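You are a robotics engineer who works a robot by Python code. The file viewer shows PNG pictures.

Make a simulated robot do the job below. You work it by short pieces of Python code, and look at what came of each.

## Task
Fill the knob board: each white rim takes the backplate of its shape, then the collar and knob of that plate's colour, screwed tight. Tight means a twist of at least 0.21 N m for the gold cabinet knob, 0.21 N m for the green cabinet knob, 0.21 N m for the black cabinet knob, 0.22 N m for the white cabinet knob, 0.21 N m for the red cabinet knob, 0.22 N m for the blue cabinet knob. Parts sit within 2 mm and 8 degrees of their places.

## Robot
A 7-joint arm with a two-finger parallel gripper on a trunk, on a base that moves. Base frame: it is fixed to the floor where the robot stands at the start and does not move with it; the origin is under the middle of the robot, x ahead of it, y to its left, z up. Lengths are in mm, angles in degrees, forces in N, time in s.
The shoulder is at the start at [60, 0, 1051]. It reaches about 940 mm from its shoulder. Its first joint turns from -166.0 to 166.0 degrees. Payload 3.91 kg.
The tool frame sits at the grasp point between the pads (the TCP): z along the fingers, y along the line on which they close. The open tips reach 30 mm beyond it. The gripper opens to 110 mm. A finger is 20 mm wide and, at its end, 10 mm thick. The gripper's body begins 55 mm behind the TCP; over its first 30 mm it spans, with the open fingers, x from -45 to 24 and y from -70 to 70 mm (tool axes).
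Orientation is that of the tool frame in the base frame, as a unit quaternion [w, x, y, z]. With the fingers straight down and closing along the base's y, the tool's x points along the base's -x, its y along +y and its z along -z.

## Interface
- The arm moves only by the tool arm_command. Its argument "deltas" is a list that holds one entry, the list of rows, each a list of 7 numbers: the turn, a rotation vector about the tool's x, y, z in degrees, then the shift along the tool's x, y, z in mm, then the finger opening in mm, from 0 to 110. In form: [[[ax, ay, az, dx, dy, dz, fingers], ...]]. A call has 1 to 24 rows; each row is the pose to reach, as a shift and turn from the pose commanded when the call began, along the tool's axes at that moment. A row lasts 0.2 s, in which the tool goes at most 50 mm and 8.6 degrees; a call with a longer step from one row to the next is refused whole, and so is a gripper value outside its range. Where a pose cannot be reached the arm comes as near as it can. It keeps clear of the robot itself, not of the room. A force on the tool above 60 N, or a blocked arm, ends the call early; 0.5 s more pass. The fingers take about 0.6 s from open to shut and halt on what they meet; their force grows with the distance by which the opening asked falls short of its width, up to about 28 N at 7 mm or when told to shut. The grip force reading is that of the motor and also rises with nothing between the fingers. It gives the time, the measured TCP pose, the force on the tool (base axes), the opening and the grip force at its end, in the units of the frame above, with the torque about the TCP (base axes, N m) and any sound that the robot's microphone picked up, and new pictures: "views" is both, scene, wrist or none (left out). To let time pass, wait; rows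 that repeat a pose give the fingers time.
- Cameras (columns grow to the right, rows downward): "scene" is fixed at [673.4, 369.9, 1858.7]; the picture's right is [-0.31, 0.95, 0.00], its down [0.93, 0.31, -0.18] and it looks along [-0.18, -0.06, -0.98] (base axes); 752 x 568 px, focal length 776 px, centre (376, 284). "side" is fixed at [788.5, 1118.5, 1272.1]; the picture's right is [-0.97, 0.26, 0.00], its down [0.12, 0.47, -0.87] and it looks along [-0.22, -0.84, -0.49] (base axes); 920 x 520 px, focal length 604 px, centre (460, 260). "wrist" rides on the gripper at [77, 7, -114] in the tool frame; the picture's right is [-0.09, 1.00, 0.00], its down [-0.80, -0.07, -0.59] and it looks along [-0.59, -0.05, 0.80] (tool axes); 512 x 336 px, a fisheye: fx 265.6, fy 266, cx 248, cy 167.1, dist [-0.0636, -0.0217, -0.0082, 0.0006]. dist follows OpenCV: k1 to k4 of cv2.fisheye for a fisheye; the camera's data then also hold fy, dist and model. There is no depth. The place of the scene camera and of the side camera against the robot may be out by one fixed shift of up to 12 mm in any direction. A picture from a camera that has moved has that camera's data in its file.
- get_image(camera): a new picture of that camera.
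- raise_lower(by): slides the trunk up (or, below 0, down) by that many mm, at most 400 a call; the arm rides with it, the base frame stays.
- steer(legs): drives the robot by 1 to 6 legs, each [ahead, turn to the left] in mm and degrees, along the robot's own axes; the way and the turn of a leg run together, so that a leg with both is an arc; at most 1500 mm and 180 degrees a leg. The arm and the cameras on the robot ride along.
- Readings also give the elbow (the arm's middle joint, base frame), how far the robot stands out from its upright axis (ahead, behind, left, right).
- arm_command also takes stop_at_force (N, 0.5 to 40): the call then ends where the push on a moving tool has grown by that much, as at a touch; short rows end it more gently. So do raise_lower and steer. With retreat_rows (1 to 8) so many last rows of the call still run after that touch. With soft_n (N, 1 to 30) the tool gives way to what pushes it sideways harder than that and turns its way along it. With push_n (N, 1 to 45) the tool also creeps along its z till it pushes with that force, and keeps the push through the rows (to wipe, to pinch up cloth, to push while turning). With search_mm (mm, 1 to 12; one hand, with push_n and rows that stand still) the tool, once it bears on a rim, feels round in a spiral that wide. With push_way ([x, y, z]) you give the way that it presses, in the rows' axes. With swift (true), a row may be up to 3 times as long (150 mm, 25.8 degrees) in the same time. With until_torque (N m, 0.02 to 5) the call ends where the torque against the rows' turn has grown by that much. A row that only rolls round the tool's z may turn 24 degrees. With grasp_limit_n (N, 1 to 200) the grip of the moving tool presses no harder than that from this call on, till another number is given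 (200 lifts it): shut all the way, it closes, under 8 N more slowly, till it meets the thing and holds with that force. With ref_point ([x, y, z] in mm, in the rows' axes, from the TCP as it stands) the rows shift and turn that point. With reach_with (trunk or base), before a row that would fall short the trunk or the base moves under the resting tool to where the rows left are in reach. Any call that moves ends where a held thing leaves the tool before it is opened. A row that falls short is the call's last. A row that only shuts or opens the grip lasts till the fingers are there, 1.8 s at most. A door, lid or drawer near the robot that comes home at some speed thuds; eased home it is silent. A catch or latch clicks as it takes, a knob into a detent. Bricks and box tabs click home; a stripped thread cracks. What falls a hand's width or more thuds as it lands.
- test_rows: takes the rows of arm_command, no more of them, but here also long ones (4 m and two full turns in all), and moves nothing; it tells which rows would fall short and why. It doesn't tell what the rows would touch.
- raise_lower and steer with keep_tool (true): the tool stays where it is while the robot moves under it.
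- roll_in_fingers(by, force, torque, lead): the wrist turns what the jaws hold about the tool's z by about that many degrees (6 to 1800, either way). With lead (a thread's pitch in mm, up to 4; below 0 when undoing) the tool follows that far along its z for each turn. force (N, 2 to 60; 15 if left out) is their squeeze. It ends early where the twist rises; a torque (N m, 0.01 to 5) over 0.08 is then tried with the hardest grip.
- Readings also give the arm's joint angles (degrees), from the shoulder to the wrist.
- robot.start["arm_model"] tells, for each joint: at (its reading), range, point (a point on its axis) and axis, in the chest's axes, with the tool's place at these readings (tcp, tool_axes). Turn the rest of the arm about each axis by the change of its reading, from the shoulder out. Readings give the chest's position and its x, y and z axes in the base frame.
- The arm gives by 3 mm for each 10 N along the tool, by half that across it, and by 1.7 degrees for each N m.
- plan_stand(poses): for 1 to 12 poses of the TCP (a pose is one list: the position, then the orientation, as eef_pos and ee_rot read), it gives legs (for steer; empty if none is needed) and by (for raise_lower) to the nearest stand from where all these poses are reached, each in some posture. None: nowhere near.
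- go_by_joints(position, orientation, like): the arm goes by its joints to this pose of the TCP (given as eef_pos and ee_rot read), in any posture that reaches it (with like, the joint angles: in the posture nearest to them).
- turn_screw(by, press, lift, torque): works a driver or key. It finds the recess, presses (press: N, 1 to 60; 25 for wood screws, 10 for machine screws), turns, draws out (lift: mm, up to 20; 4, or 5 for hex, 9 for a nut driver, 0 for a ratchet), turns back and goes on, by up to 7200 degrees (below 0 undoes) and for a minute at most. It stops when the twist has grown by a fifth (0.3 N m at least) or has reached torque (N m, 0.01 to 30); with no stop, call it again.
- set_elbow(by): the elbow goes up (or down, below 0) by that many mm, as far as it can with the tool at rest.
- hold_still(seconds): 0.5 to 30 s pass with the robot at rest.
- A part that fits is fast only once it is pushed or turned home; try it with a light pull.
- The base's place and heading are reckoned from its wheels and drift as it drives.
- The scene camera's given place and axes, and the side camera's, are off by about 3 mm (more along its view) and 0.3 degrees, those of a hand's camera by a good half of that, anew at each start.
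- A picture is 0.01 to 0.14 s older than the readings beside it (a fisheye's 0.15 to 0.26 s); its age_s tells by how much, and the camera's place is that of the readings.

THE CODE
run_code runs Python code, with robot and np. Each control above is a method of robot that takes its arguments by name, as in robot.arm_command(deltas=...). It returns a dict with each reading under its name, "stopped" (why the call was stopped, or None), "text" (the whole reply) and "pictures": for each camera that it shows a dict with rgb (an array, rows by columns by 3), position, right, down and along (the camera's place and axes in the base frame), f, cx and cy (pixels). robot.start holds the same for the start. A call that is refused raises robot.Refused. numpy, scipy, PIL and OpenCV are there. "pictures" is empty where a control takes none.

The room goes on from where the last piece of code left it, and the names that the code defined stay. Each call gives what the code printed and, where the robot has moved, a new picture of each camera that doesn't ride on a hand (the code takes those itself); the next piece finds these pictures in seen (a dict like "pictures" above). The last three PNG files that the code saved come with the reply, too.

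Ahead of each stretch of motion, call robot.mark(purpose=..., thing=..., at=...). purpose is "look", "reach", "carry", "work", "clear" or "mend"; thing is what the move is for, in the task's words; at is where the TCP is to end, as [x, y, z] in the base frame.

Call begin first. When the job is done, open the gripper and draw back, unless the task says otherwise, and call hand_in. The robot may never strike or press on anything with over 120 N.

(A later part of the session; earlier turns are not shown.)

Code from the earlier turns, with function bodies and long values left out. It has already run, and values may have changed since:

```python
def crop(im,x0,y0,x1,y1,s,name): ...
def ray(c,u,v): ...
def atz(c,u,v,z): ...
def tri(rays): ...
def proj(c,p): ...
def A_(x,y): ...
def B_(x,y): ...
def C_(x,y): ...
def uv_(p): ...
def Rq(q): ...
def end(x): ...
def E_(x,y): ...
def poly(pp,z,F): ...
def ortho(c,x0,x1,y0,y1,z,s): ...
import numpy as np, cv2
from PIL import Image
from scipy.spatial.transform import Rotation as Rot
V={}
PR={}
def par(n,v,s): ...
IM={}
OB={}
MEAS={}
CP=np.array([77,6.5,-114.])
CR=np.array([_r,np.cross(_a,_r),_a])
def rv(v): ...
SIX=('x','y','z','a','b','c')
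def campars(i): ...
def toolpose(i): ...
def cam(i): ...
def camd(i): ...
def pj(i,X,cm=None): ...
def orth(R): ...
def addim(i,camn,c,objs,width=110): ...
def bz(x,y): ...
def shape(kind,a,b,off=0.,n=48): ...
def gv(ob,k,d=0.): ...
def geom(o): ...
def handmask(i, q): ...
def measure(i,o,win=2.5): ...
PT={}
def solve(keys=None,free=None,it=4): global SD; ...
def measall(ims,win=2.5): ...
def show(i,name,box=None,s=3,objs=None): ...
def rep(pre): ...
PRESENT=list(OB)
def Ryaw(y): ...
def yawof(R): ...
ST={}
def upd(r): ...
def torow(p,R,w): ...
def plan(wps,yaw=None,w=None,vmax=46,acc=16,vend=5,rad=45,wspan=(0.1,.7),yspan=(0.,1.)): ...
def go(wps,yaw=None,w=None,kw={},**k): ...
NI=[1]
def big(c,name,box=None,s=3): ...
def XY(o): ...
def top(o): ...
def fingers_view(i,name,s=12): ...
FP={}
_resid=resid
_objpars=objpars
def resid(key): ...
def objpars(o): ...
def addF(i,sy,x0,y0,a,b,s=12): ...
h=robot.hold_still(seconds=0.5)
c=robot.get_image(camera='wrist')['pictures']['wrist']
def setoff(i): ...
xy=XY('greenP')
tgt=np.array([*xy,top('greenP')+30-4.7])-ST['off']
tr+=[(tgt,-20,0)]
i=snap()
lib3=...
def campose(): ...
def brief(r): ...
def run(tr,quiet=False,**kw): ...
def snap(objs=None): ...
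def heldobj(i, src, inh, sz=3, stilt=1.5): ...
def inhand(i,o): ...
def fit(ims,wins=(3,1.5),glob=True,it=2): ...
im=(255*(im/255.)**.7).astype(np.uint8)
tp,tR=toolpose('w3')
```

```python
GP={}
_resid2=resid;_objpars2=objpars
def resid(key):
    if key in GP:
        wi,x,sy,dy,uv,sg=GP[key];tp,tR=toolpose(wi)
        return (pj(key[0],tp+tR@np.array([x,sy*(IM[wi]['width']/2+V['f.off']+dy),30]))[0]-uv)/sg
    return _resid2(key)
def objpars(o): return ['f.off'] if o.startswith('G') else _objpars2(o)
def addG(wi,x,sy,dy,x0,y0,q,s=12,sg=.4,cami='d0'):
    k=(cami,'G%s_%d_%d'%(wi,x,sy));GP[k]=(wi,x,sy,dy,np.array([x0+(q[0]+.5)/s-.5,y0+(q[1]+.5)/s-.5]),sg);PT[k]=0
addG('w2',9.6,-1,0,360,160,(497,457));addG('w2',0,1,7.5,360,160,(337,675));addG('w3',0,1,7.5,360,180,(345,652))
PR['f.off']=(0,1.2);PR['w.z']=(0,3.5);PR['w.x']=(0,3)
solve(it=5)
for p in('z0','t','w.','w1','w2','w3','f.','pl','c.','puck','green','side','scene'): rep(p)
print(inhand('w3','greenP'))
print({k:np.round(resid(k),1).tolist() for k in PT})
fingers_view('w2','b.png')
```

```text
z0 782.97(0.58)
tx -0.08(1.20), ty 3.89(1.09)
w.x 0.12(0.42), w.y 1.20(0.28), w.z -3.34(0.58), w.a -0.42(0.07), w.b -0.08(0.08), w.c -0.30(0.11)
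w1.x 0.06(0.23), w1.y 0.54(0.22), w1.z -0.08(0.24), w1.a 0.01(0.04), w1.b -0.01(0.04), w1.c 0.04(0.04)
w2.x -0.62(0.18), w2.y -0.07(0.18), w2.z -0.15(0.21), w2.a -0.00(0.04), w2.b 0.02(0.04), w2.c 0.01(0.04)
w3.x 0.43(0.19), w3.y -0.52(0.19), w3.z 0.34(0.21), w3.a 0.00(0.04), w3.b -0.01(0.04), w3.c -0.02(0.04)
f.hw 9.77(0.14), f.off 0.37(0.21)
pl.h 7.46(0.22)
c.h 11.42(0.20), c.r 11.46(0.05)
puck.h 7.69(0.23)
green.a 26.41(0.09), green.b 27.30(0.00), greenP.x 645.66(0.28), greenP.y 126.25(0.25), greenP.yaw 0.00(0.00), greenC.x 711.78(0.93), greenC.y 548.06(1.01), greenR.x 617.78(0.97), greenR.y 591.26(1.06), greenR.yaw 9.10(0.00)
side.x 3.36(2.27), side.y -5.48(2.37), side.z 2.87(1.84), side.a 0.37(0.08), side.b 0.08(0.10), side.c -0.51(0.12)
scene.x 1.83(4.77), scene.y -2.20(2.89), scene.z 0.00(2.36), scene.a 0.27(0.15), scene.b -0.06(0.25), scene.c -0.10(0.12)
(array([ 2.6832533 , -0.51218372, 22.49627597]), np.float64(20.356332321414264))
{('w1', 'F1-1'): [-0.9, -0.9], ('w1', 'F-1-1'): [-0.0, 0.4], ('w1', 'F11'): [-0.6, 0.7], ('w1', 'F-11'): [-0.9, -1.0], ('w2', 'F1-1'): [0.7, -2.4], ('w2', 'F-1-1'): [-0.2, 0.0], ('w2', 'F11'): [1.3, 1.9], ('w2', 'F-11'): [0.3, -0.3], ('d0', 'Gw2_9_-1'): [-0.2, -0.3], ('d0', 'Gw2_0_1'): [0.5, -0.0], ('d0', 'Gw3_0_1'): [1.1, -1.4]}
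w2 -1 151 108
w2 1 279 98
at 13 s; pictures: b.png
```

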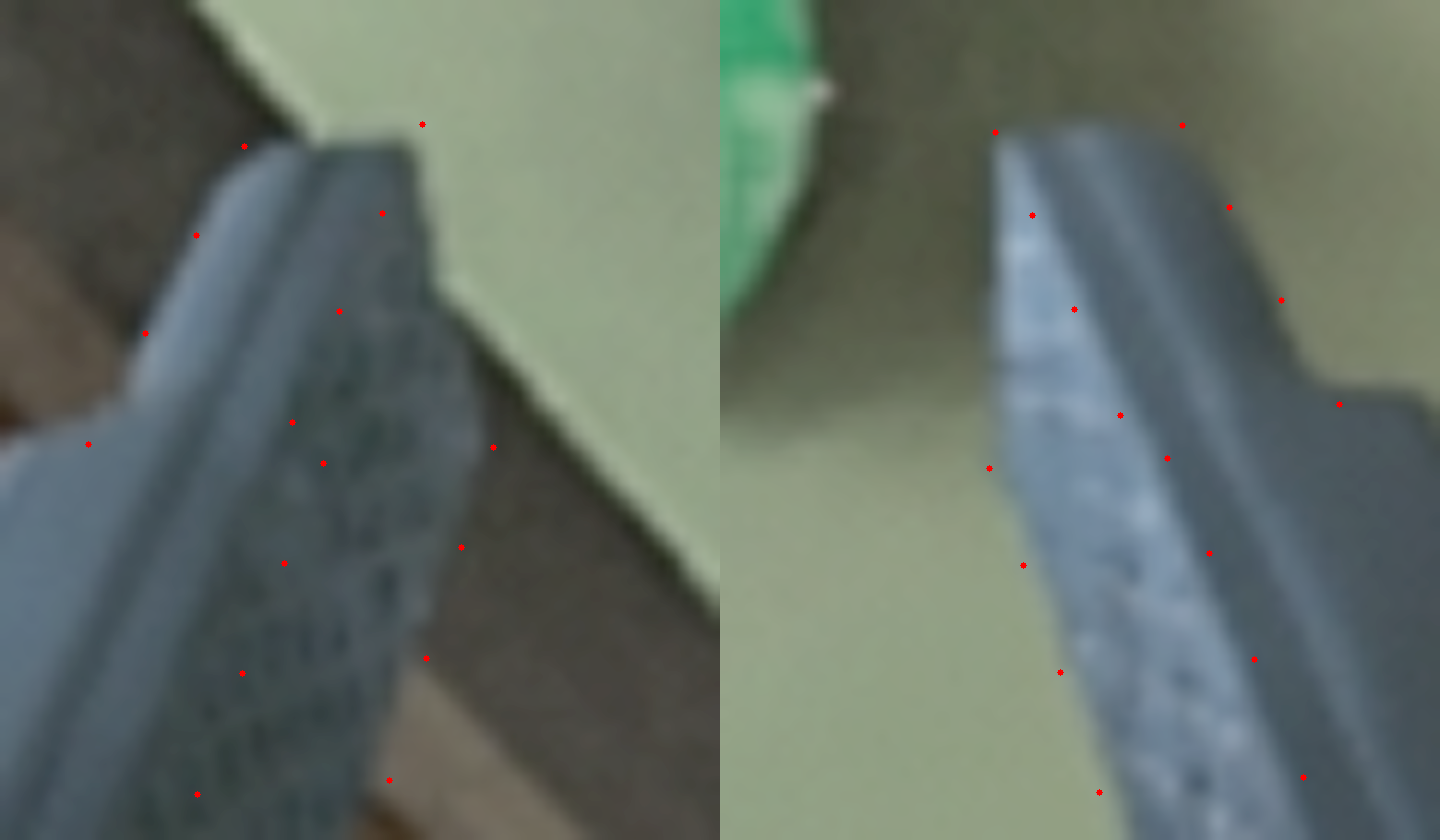

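```python
def setprior(i):
    d=(IM[i]['eef']-IM[i]['tp'])*.4
    for k,x in zip('xyz',d): PR[i+'.'+k]=(x,.45)
    for k in 'abc': PR[i+'.'+k]=(0,.07)
for i in('w1','w2','w3'): setprior(i)
_snap=snap
def snap(objs=None):
    i=_snap(objs);setprior(i);return i
solve(it=3);INH=inhand('w3','greenP');print(INH)
for p in('z0','t','w.','w1','w2','w3'): rep(p)
ST['wc']=0
yaw=35;R=Ryaw(yaw)
c=XY('greenR');zb=bz(*c)
tgt=np.array([*c,zb+26+45+7.5])-R@INH[0]
robot.mark(purpose='carry',thing='green backplate',at=[round(x) for x in tgt])
p=ST['p']
r=go([[p[0],p[1],p[2]+75],tgt+[0,-25,15],tgt],yaw=yaw,yspan=(.08,.95))
i=snap();hn=heldobj(i,'greenP',INH)
fit([i],(5,3,1.5))
print(inhand(i,hn))
for p in('z0','t','w.',i,'green','rim'): rep(p)
show(i,'a.png')
```

```text
(array([ 2.94261569, -0.3364912 , 22.26232641]), np.float64(20.357668855041315))
z0 783.26(0.60)
tx 0.34(1.23), ty 2.60(1.15)
w.x 0.50(0.49), w.y 1.86(0.34), w.z -3.64(0.68), w.a -0.27(0.09), w.b -0.14(0.11), w.c -0.15(0.11)
w1.x 0.08(0.37), w1.y 1.10(0.35), w1.z -0.40(0.42), w1.a 0.01(0.06), w1.b -0.01(0.07), w1.c 0.07(0.06)
w2.x -0.79(0.28), w2.y -0.34(0.29), w2.z 0.18(0.33), w2.a -0.00(0.06), w2.b 0.00(0.07), w2.c -0.00(0.06)
w3.x 0.40(0.29), w3.y -1.01(0.30), w3.z 0.76(0.34), w3.a 0.00(0.06), w3.b -0.00(0.07), w3.c -0.02(0.06)
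t 16.3 P [619.29 591.55 885.53] eef [618.1, 590.8, 884.9] yaw 35.23 tilt [ 0.02 -0.27] F [0.7, -0.2, -0.9] T [0.03, -0.01, -0.01] w 52.9 g 28.3 j [-23.8, 40.9, 3.9, 94.8, -3.9, 44.3, 2.4] stop None
   > joints allow a turn about the tool's z of: [220.0, -210.0]
(array([ 3.07204438,  0.09913964, 21.9004732 ]), np.float64(20.414865745866443))
z0 782.88(0.55)
tx 0.37(1.16), ty 2.32(0.95)
w.x 0.82(0.39), w.y 2.28(0.24), w.z -4.56(0.47), w.a -0.17(0.07), w.b -0.10(0.10), w.c -0.09(0.07)
w4.x -0.53(0.40), w4.y -0.49(0.42), w4.z 0.03(0.36), w4.a -0.05(0.06), w4.b 0.00(0.06), w4.c -0.06(0.05)
green.a 26.51(0.08), green.b 27.30(0.00), greenP.x 645.50(0.32), greenP.y 125.96(0.33), greenP.yaw 0.00(0.00), greenC.x 712.51(0.53), greenC.y 548.00(0.47), greenR.x 618.47(0.50), greenR.y 591.45(0.47), greenR.yaw 9.10(0.00), greenP@w4.x 616.29(0.67), greenP@w4.y 589.36(0.56), greenP@w4.zb 72.84(1.15), greenP@w4.yaw 55.59(0.00), greenP@w4.rx 0.27(0.99), greenP@w4.ry -0.53(1.05)
rim.off 2.53(0.06), rim.h 2.31(0.18)
at 16 s; pictures: scene, side, a.png
```

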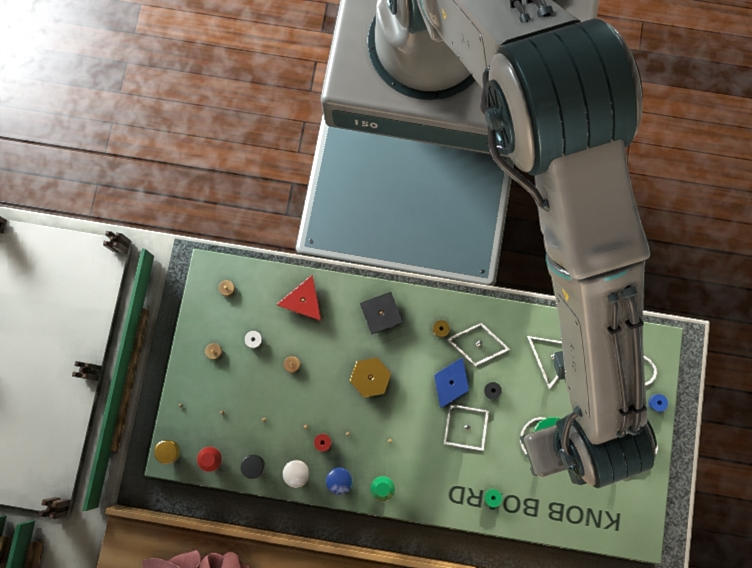

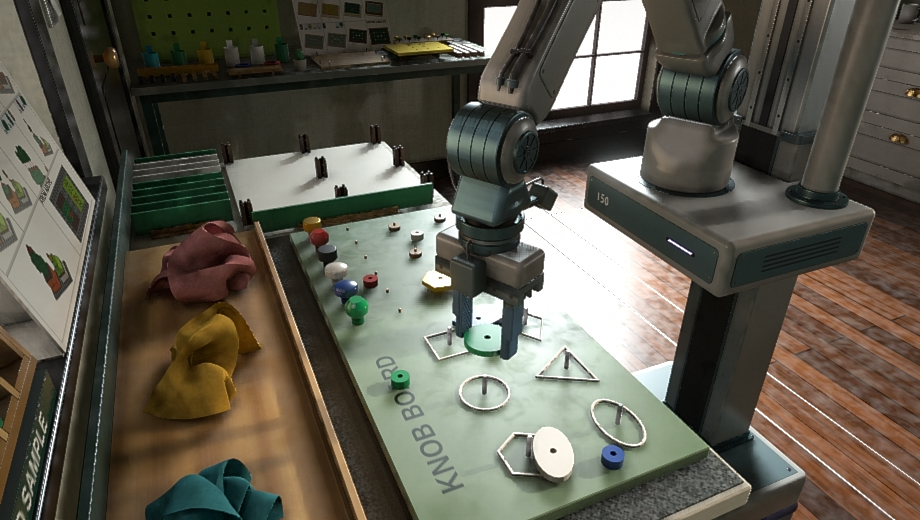

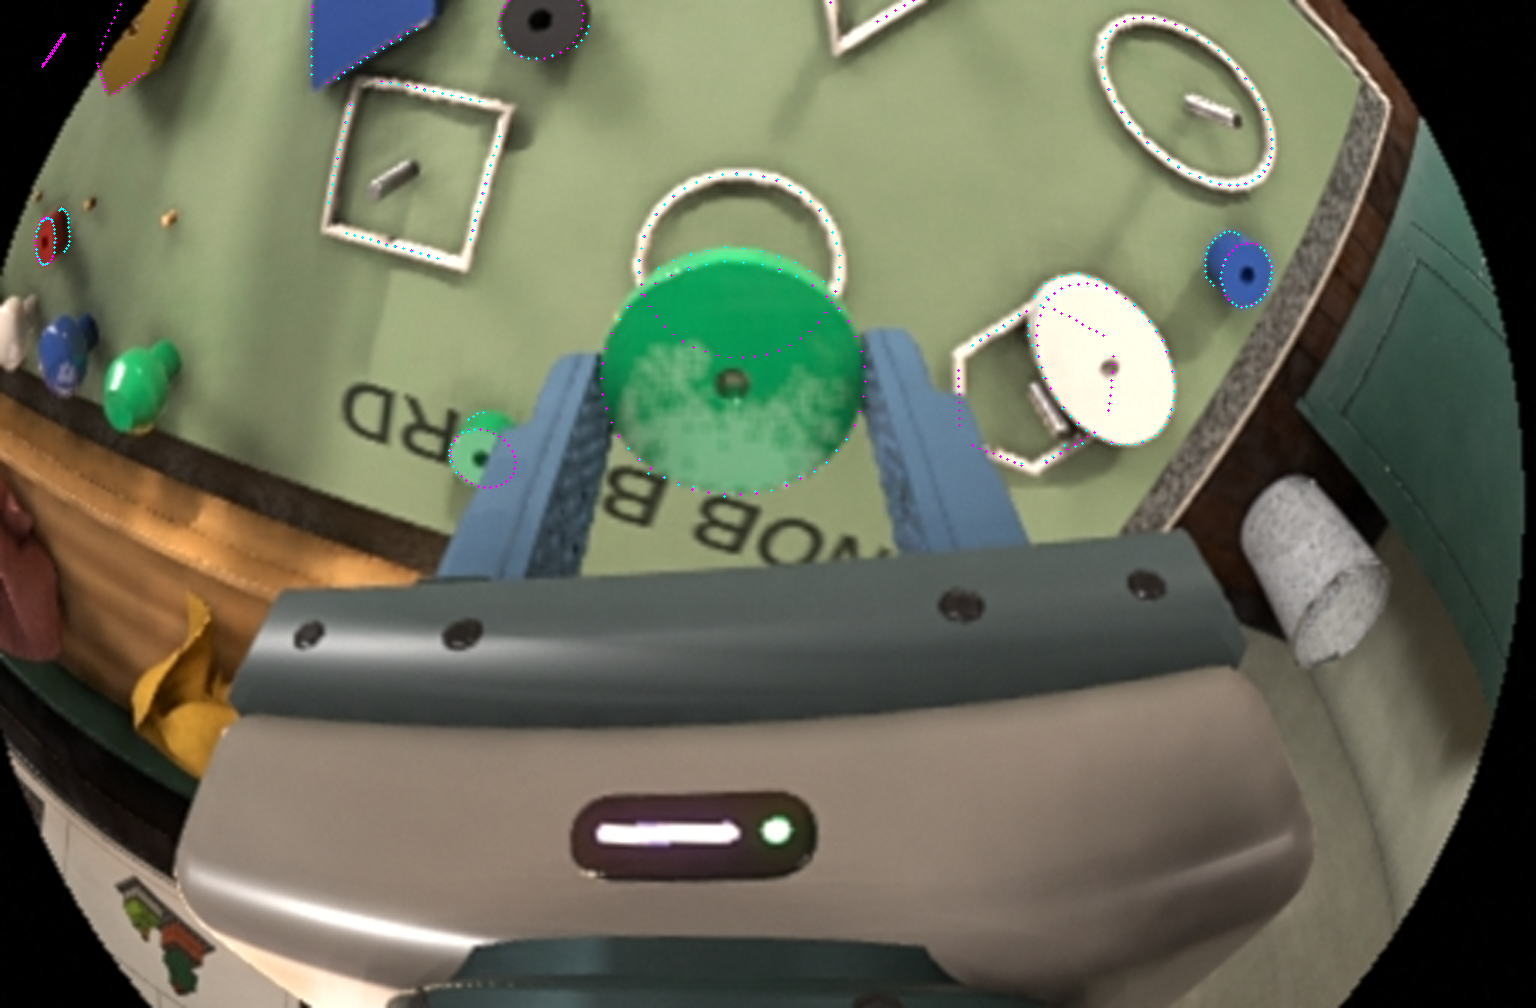

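```python
lib4=r'''
_geom=geom;_objpars3=objpars;_handmask=handmask
RZ=np.diag([-1.,1,-1])
def geom(o):
    ob=OB[o]
    if 'frame' not in ob: return _geom(o)
    g=ob['g'];p,n=shape(ob['kind'],gv(ob,'a'),gv(ob,'b'),gv(ob,'off'),ob.get('n',48));N=len(p);h=gv(ob,'h');dz=gv(ob,'dz')
    tp,tR=toolpose(ob['frame']);R=tR@RZ@rv([V[g+'.rx'],V[g+'.ry'],0])@rv([0,0,V[g+'.yaw']])
    c=tp+tR@np.array([V[g+'.x'],V[g+'.y'],V[g+'.z']])
    X=np.r_[np.c_[p,np.full(N,dz)],np.c_[p,np.full(N,dz-h)]]
    return c+X@R.T,np.c_[np.r_[n,n],np.zeros(2*N)]@R.T
def objpars(o):
    if o in OB and 'frame' in OB[o]:
        ob=OB[o];return [ob['frame']+'.'+k for k in SIX]+[ob['g']+'.'+k for k in('x','y','z','yaw','rx','ry')]+[ob[k] for k in('a','b','h','dz') if isinstance(ob.get(k),str)]
    return _objpars3(o)
def handmask(i,q):
    im=IM[i]
    if im['cam']=='wrist' or 'hand' not in im: return _handmask(i,q)
    H,W_=im['f'].shape[:2];m=np.zeros((H,W_),np.uint8);wi=im['hand'];tp,tR=toolpose(wi);w=IM[wi]['width']/2
    bx=[[(-10.5,10.5),(s*w,s*(w+11)),(0,30.5)] for s in(-1,1)]+[[(-13,13),(s*w,s*(w+18)),(-55,5)] for s in(-1,1)]+[[(-50,30),(-80,80),(-130,-50)],[(30,105),(-25,35),(-150,-95)],[(-65,65),(-65,65),(-330,-130)]]
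    for b in bx:
        P=np.array([[x,y,z] for x in b[0] for y in b[1] for z in b[2]]);h=cv2.convexHull(pj(i,tp+P@tR.T).astype(np.float32)).round().astype(np.int32);cv2.fillConvexPoly(m,h,1)
    m=cv2.dilate(m,np.ones((3,3),np.uint8))
    qi=np.clip(q.round().astype(int),0,[W_-1,H-1]);return m[qi[:,1],qi[:,0]]>0
def newgrip(g,xyz,yaw,kind,s=(2,1,1.),st=1.):
    for k,v,ss in zip('xyz',xyz,s): par(g+'.'+k,v,ss)
    par(g+'.yaw',yaw,0 if kind=='circ' else 3);par(g+'.rx',0,st);par(g+'.ry',0,st)
def hold(wi,src,g):
    n=src+'@'+wi;ob={k:v for k,v in OB[src].items() if k not in('x','y','zb','yaw','rx','ry')};ob.update(frame=wi,g=g);OB[n]=ob
    IM[wi]['objs']=[o for o in IM[wi]['objs'] if o not in(src,n)]+[n];return n
def sidesnap(wi,objs):
    c=robot.get_image(camera='side')['pictures']['side'];i='d'+wi[1:]
    addim(i,'side',c,objs);IM[i]['hand']=wi;return i
def heldpose(wi,g):
    tp,tR=toolpose(wi);return tp+tR@np.array([V[g+'.x'],V[g+'.y'],V[g+'.z']]), yawof(tR)+V[g+'.yaw']
def drop(i,o): 
    MEAS.pop((i,o),None);IM[i]['objs']=[x for x in IM[i]['objs'] if x!=o]
'''
open('lib4.py','w').write(lib4);exec(lib4)
drop('w4',hn)
for k in list(V):
    if k.startswith(hn): del V[k],PR[k]
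PRESENT.remove('greenP')
newgrip('gGP',[3,0,22],0,'circ')
drop('w3','greenP');h3=hold('w3','greenP','gGP');h4=hold('w4','greenP','gGP')
# plate's height on its puck ties the grip depth to the board
_resid3=resid
TIE={}
def resid(key):
    if key in TIE:
        g,src=TIE[key];return np.array([(heldpose(key[0],g)[0][2]-top(src))/.2])
    return _resid3(key)
_objpars4=objpars
def objpars(o):
    if o.startswith('T:'):
        _,g,src=o.split(':');return [g+'.'+k for k in 'xyz']+_objpars4(src)
    return _objpars4(o)
def tie(wi,g,src): k=(wi,'T:%s:%s'%(g,src));TIE[k]=(g,src);PT[k]=0
tie('w3','gGP','greenP')
d4=sidesnap('w4',[h4,'greenR'])
fit(['w3','w4',d4],(2,1.5))
for p in('z0','t','w.','w4','gGP','green','rim','pl','f.'): rep(p)
print(heldpose('w4','gGP'),XY('greenR'))
show(d4,'a.png',(440,300,540,420),10)
show('w4','b.png',(180,40,320,180),8)
```

```text
z0 782.83(0.50)
tx 0.33(1.14), ty 2.15(0.89)
w.x 0.77(0.38), w.y 2.27(0.24), w.z -4.46(0.42), w.a -0.17(0.07), w.b -0.10(0.10), w.c -0.08(0.07)
w4.x -0.55(0.41), w4.y -0.53(0.43), w4.z 0.09(0.36), w4.a -0.05(0.06), w4.b -0.00(0.06), w4.c -0.06(0.05)
gGP.x 3.14(0.26), gGP.y 0.02(0.18), gGP.z 22.07(0.44), gGP.yaw 0.00(0.00), gGP.rx 0.35(0.51), gGP.ry -0.12(0.38)
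green.a 26.54(0.07), green.b 27.30(0.00), greenP.x 645.37(0.32), greenP.y 125.87(0.33), greenP.yaw 0.00(0.00), greenC.x 712.56(0.51), greenC.y 547.98(0.47), greenR.x 618.52(0.49), greenR.y 591.43(0.47), greenR.yaw 9.10(0.00)
rim.off 2.54(0.06), rim.h 2.33(0.17)
pl.h 7.49(0.19)
f.hw 9.85(0.14), f.off 0.74(0.16)
(array([616.26746652, 589.21474092, 863.54359647]), np.float64(35.16461643454913)) [618.52030961 591.43408037]
at 16 s; pictures: a.png, b.png
```

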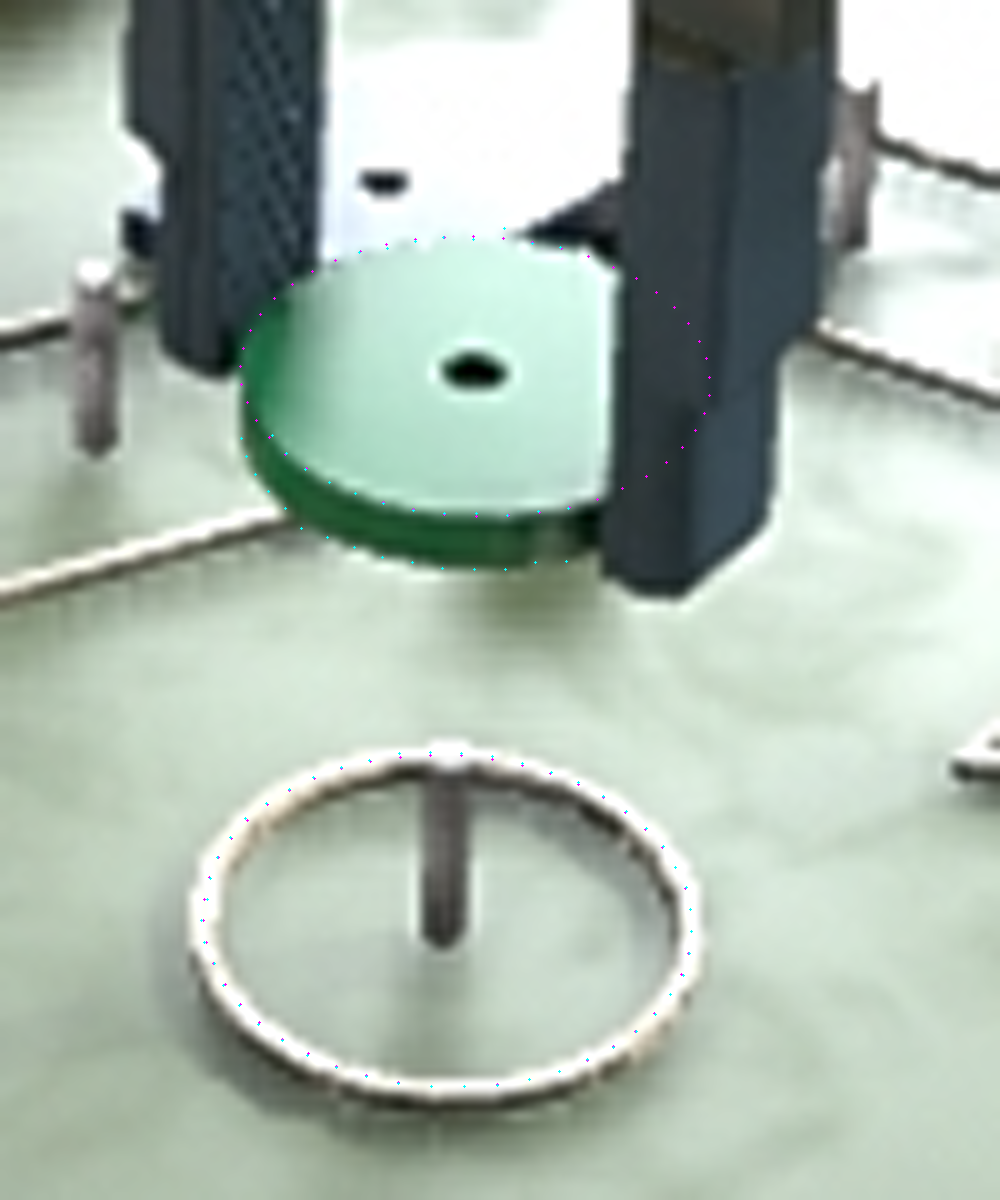

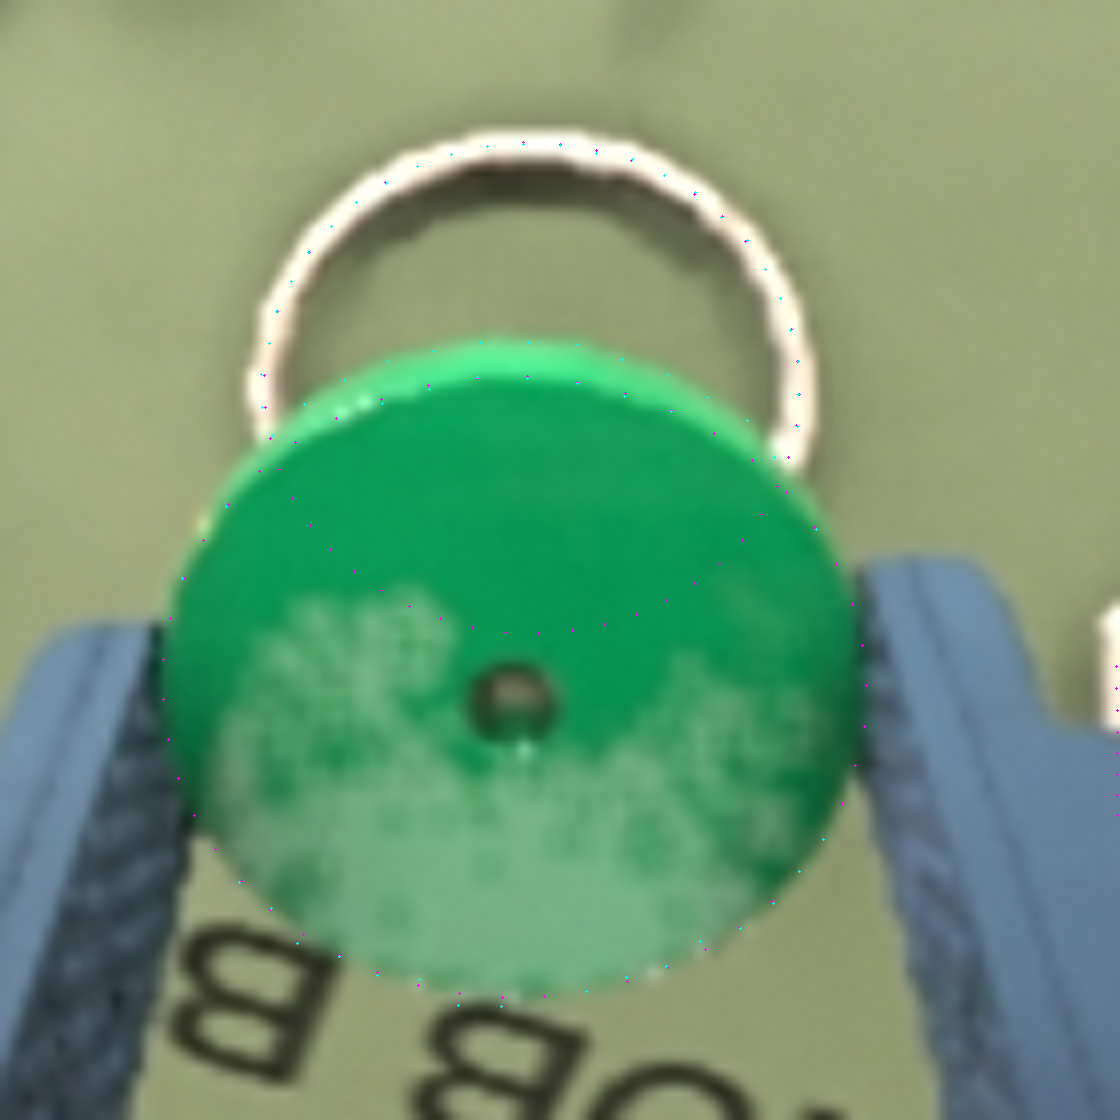

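```python
hp,hy=heldpose('w4','gGP');c=XY('greenR');zb=bz(*c)
d=np.array([*c,zb+27+4+V['pl.h']])-hp
tgt=ST['p']+d
robot.mark(purpose='carry',thing='green backplate',at=[round(tgt[0]),round(tgt[1]),round(zb+33)])
r=go([tgt+[0,0,15],tgt],yaw=35,vmax=18,acc=8,vend=2.5)
i=snap();h=hold(i,'greenP','gGP');di=sidesnap(i,[h,'greenR'])
fit([i,di],(3,1.5))
print(heldpose(i,'gGP'),XY('greenR'),bz(*c))
for p in('z0','t','w.',i,'gGP'): rep(p)
show(di,'a.png',(440,330,540,420),10);show(i,'b.png',(180,60,320,180),8)
```

```text
t 17.7 P [621.57 593.47 842.1 ] eef [620.9, 593.4, 841.3] yaw 35.09 tilt [ 0.01 -0.16] F [-0.4, -0.3, 0.3] T [-0.01, 0.03, 0.0] w 52.9 g 28.0 j [-24.1, 45.5, 3.6, 94.5, -4.3, 40.0, 2.7] stop None
   > joints allow a turn about the tool's z of: [210.0, -210.0]
(array([618.87691573, 591.20686514, 820.92206529]), np.float64(35.11993508786462)) [618.53974194 591.95468729] 782.4118376745992
z0 782.20(0.48)
tx 0.48(1.11), ty 1.06(0.80)
w.x 0.94(0.36), w.y 2.46(0.22), w.z -4.67(0.40), w.a -0.10(0.06), w.b -0.12(0.09), w.c -0.10(0.06)
w5.x -0.20(0.31), w5.y -0.51(0.32), w5.z 0.91(0.29), w5.a -0.01(0.06), w5.b -0.02(0.06), w5.c 0.03(0.05)
gGP.x 3.11(0.26), gGP.y 0.04(0.16), gGP.z 22.08(0.44), gGP.yaw 0.00(0.00), gGP.rx 0.28(0.43), gGP.ry -0.08(0.34)
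at 18 s; pictures: scene, side, a.png, b.png
```

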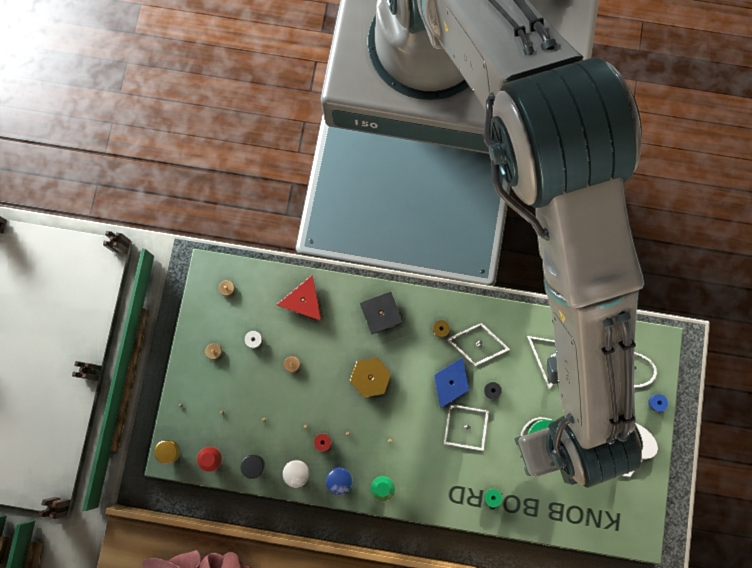

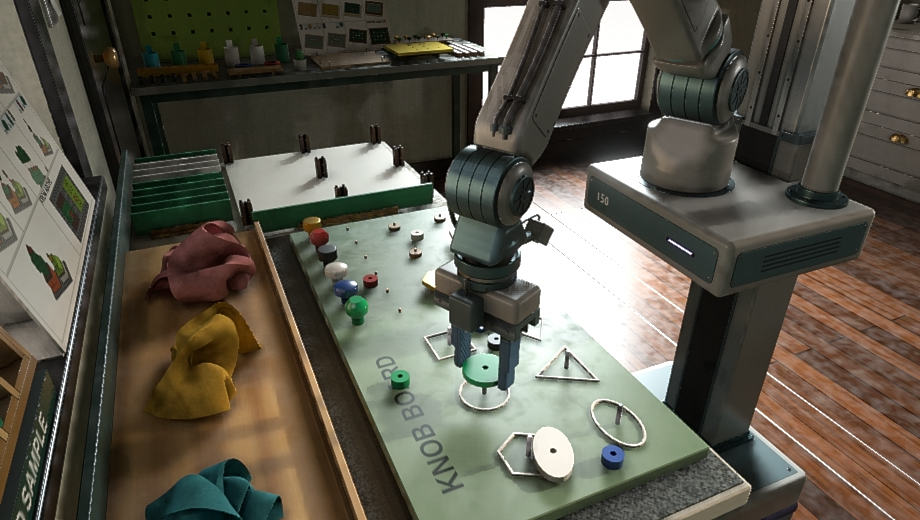

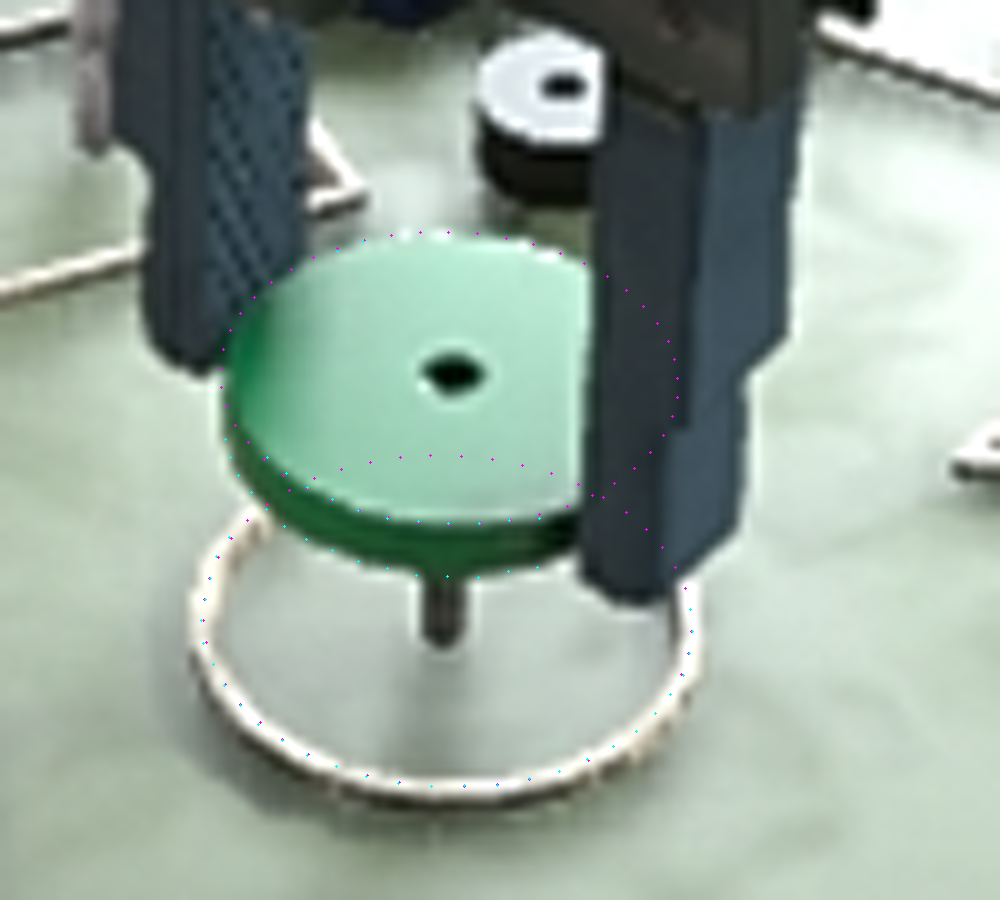

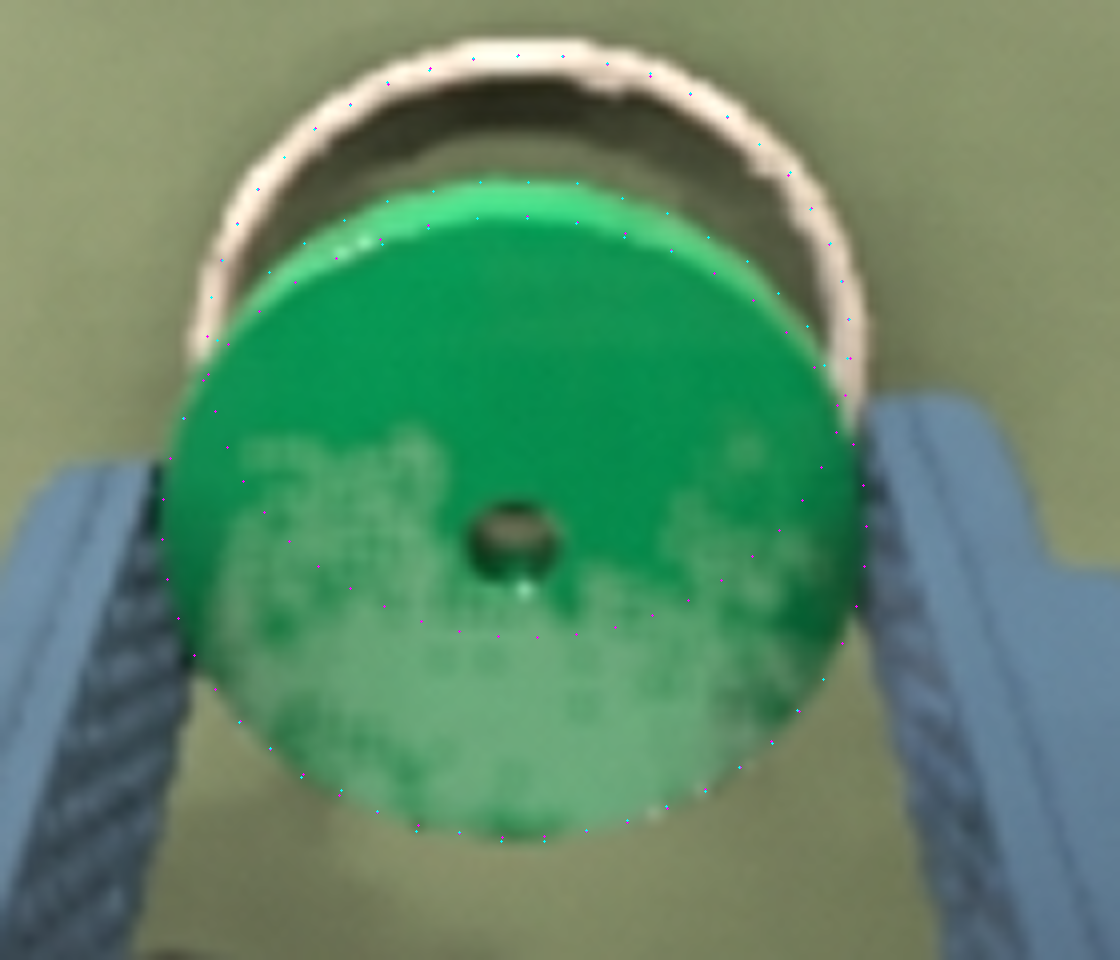

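```python
hp,hy=heldpose(i,'gGP');c=XY('greenR')
p0=ST['p']+np.r_[c-hp[:2],0]
robot.mark(purpose='carry',thing='green backplate',at=[round(p0[0]),round(p0[1]),815])
zs=[-1.5,-3.5,-5.5,-8,-12,-17,-21.5,-25,-27,-28.5,-29.5]
r=run([(p0+[0,0,z],35,0) for z in zs],stop_at_force=4)
i=snap();h=hold(i,'greenP','gGP');di=sidesnap(i,[h])
big(IM[di]['c'],'a.png',(440,330,540,420),10);big(IM[i]['c'],'b.png',(180,60,320,180),8)
```

```text
t 20.7 P [621.16 595.39 815.63] eef [620.8, 595.0, 814.7] yaw 34.67 tilt [-0.08  0.18] F [-0.1, -0.9, 1.0] T [0.03, -0.01, -0.01] w 52.9 g 28.4 j [-24.2, 48.6, 3.4, 93.7, -4.2, 38.1, 3.2] stop stopped in row 11: the force on the tool changed by as much as was asked; the commanded pose now lies on the row's line, as far along as the tool got
   > joints allow a turn about the tool's z of: [210.0, -220.0]
   > stopped in row 11: the force on the tool changed by as much as was asked; the commanded pose now lies on the row's line, as far along as the tool got
at 21 s; pictures: scene, side, a.png, b.png
```

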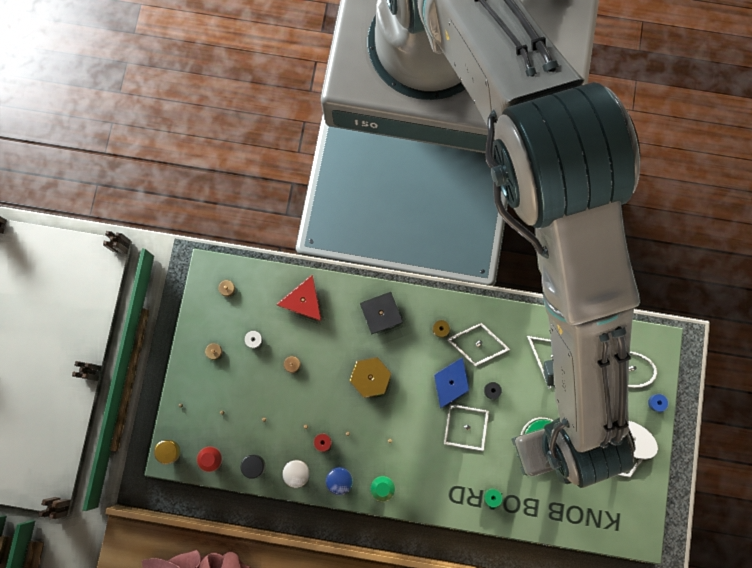

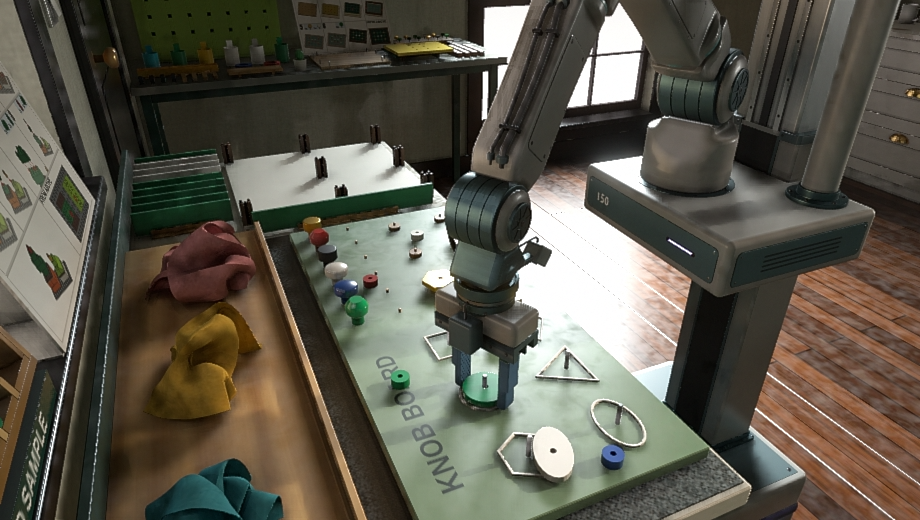

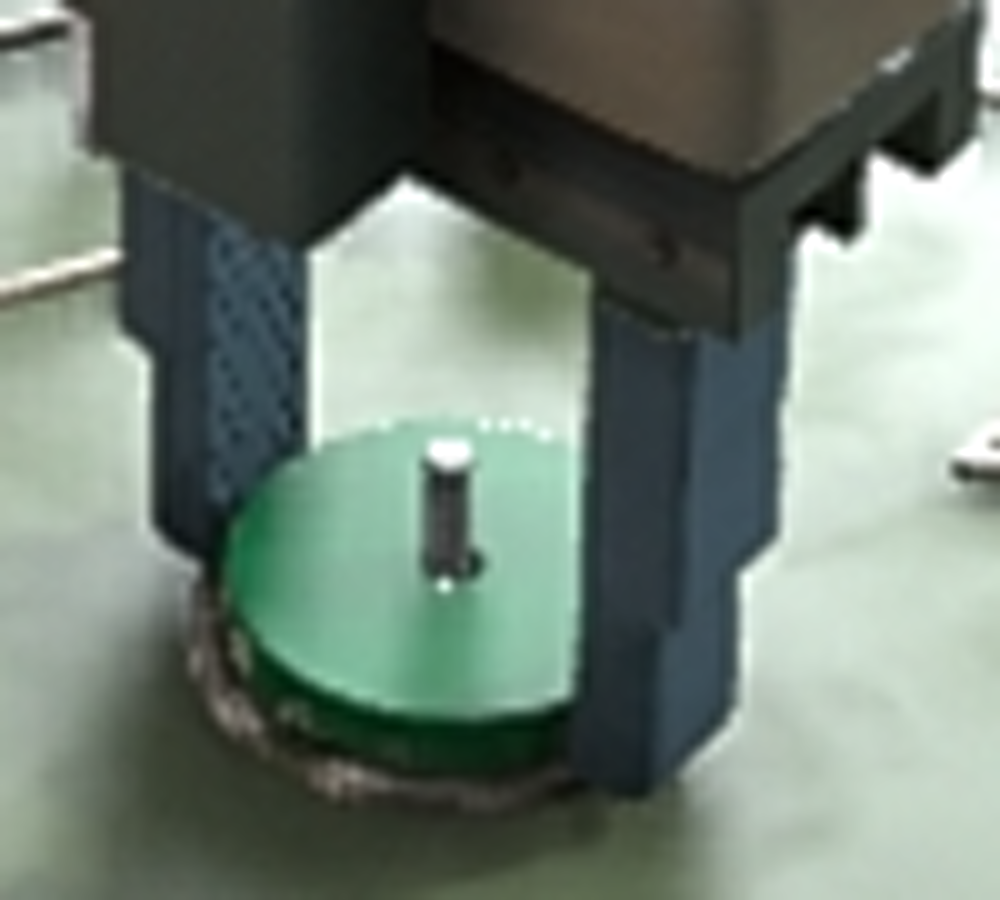

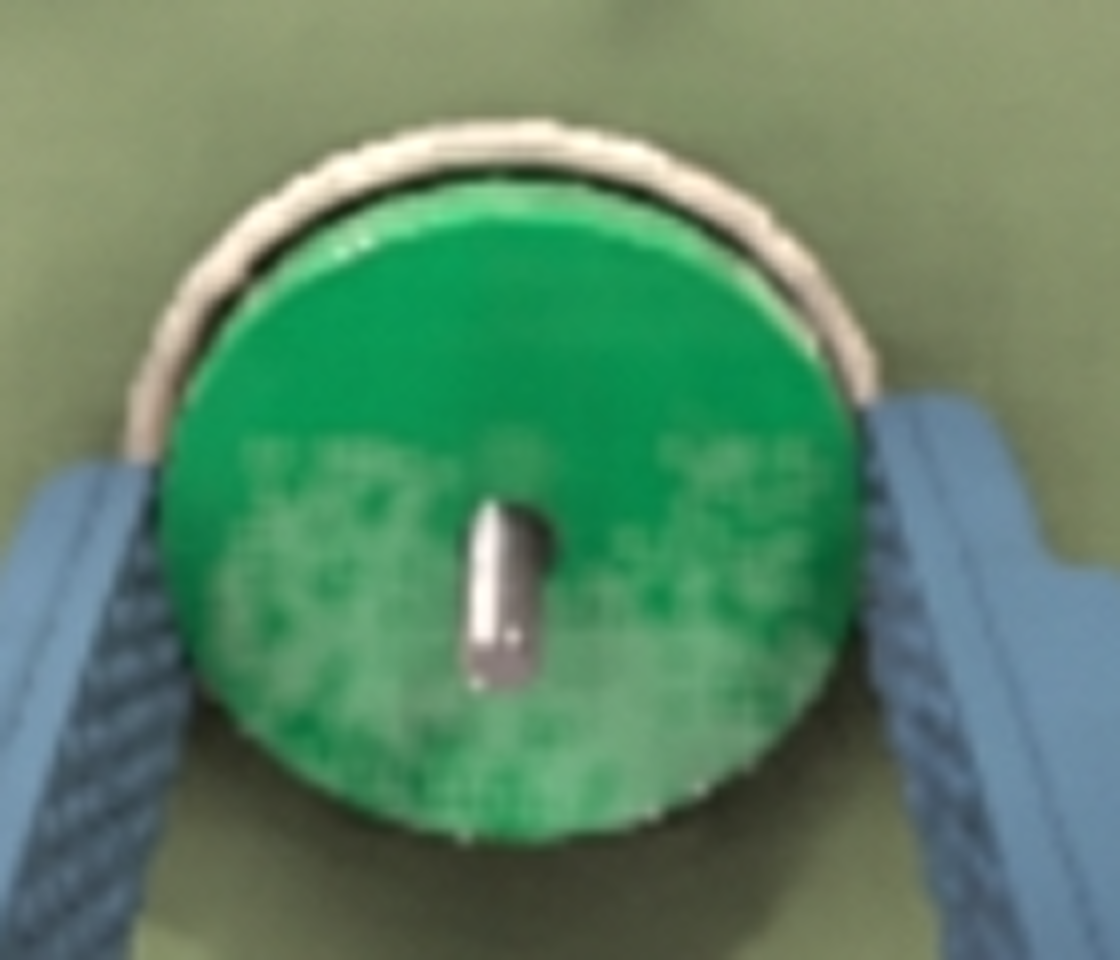

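```python
fit([i,di],(2,1.5),it=1)
for p in('z0','t','w.',i,'gGP','white','gold'): rep(p)
print('tips over board',toolpose(i)[0][2]-30-bz(*XY('greenR')))
def placed(k,suf,zb):
    n=k+suf+'2';ob={a:b for a,b in OB[k+suf].items() if a not in('rx','ry')};c=XY(k+'R')
    par(n+'.x',c[0],.7);par(n+'.y',c[1],.7);par(n+'.zb',zb,1.5);par(n+'.yaw',V[k+'R.yaw'],0 if ob['kind']=='circ' else 2);par(n+'.rx',0,2);par(n+'.ry',0,2)
    ob.update({a:n+'.'+a for a in('x','y','zb','yaw','rx','ry')});ob['bot']=False;OB[n]=ob;PRESENT.append(n);return n
def release_and_go(wopen,tgt,yaw,w,thing,nxt,zsafe=872,**k):
    p=ST['p'].copy()
    robot.mark(purpose='clear',thing=thing,at=[round(p[0]),round(p[1]),round(p[2])])
    r=robot.arm_command(deltas=[[[0,0,0,0,0,0,float(wopen)]]]);ST['wc']=wopen
    print('opened',r['width'],r['contact_force'],r['stopped'],[l for l in r['text'].split('\n') if 'sound' in l or 'hear' in l])
    robot.mark(purpose='reach',thing=nxt,at=[round(x) for x in tgt])
    zs=max(zsafe,tgt[2]+8)
    return go([[p[0],p[1],zs+6],[tgt[0],tgt[1],zs+4],tgt],yaw=yaw,w=w,yspan=(.2,.92),wspan=(.25,.7),rad=35,**k)
xy=XY('whiteP');yw=V['whiteP.yaw']-90
tgt=np.array([*xy,top('whiteP')+30+22])
r=release_and_go(63,tgt,yw,84,'green backplate','white backplate')
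n=placed('green','P',0)
i=snap();di=sidesnap(i,[n,'whiteP'])
fit([i,di],(3,1.5))
for p in('z0','t','w.',i,'white','greenP2','greenR','goldR'): rep(p)
show(i,'a.png');show(di,'b.png',(440,350,640,500),6)
```

```text
z0 782.15(0.46)
tx 0.51(1.09), ty 1.07(0.76)
w.x 1.00(0.34), w.y 2.43(0.21), w.z -4.74(0.39), w.a -0.11(0.06), w.b -0.12(0.09), w.c -0.10(0.06)
w6.x -0.00(0.27), w6.y -0.63(0.27), w6.z -0.27(0.25), w6.a -0.00(0.06), w6.b 0.01(0.06), w6.c -0.03(0.04)
gGP.x 3.06(0.26), gGP.y 0.03(0.15), gGP.z 22.06(0.43), gGP.yaw 0.00(0.00), gGP.rx 0.32(0.38), gGP.ry -0.10(0.32)
white.a 34.70(0.10), white.b 20.83(0.07), whiteP.x 579.96(0.41), whiteP.y 707.04(0.42), whiteP.yaw 76.44(0.39), whiteC.x 612.57(0.29), whiteC.y 172.82(0.28), whiteR.x 488.74(0.39), whiteR.y 678.71(0.42), whiteR.yaw 99.03(0.30), whiteP.zb 3.16(0.21), whiteP.rx 0.62(0.29), whiteP.ry 0.38(0.71)
gold.a 28.97(0.11), gold.b 0.00(0.00), goldP.x 611.69(0.29), goldP.y 343.39(0.29), goldP.yaw -1.25(0.90), goldC.x 517.18(0.33), goldC.y 415.47(0.32), goldR.x 602.35(0.44), goldR.y 696.06(0.42), goldR.yaw 98.77(0.75)
tips over board 3.0023314016094673
opened 62.6 [0.6, 0.1, -0.6] None []
t 24.2 P [579.54 705.5  844.76] eef [579.5, 705.4, 844.2] yaw -13.48 tilt [-0.17  0.16] F [-0.5, -0.4, 0.7] T [0.0, 0.0, -0.01] w 83.9 g 0.1 j [-42.7, 50.5, -7.6, 83.7, 8.1, 46.6, 53.8] stop None
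   > joints allow a turn about the tool's z of: [150.0, -270.0]
z0 782.47(0.41)
tx 0.42(1.01), ty 1.28(0.69)
w.x 0.97(0.31), w.y 2.25(0.19), w.z -4.86(0.38), w.a -0.15(0.05), w.b -0.07(0.07), w.c -0.16(0.05)
w7.x -0.09(0.27), w7.y 0.51(0.32), w7.z -0.43(0.28), w7.a 0.05(0.05), w7.b 0.01(0.06), w7.c 0.20(0.04)
white.a 34.69(0.08), white.b 20.82(0.06), whiteP.x 579.75(0.32), whiteP.y 706.50(0.31), whiteP.yaw 76.54(0.30), whiteC.x 612.44(0.28), whiteC.y 172.89(0.28), whiteR.x 488.62(0.32), whiteR.y 678.36(0.31), whiteR.yaw 98.95(0.27), whiteP.zb 3.25(0.18), whiteP.rx 0.45(0.24), whiteP.ry 0.25(0.53)
greenP2.x 618.93(0.38), greenP2.y 592.14(0.62), greenP2.zb -0.39(0.63), greenP2.yaw 9.10(0.00), greenP2.rx 0.56(0.54), greenP2.ry -0.99(0.76)
greenR.x 618.18(0.28), greenR.y 591.90(0.24), greenR.yaw 9.10(0.00)
goldR.x 602.11(0.35), goldR.y 695.66(0.31), goldR.yaw 98.64(0.63)
at 24 s; pictures: scene, side, a.png, b.png
```

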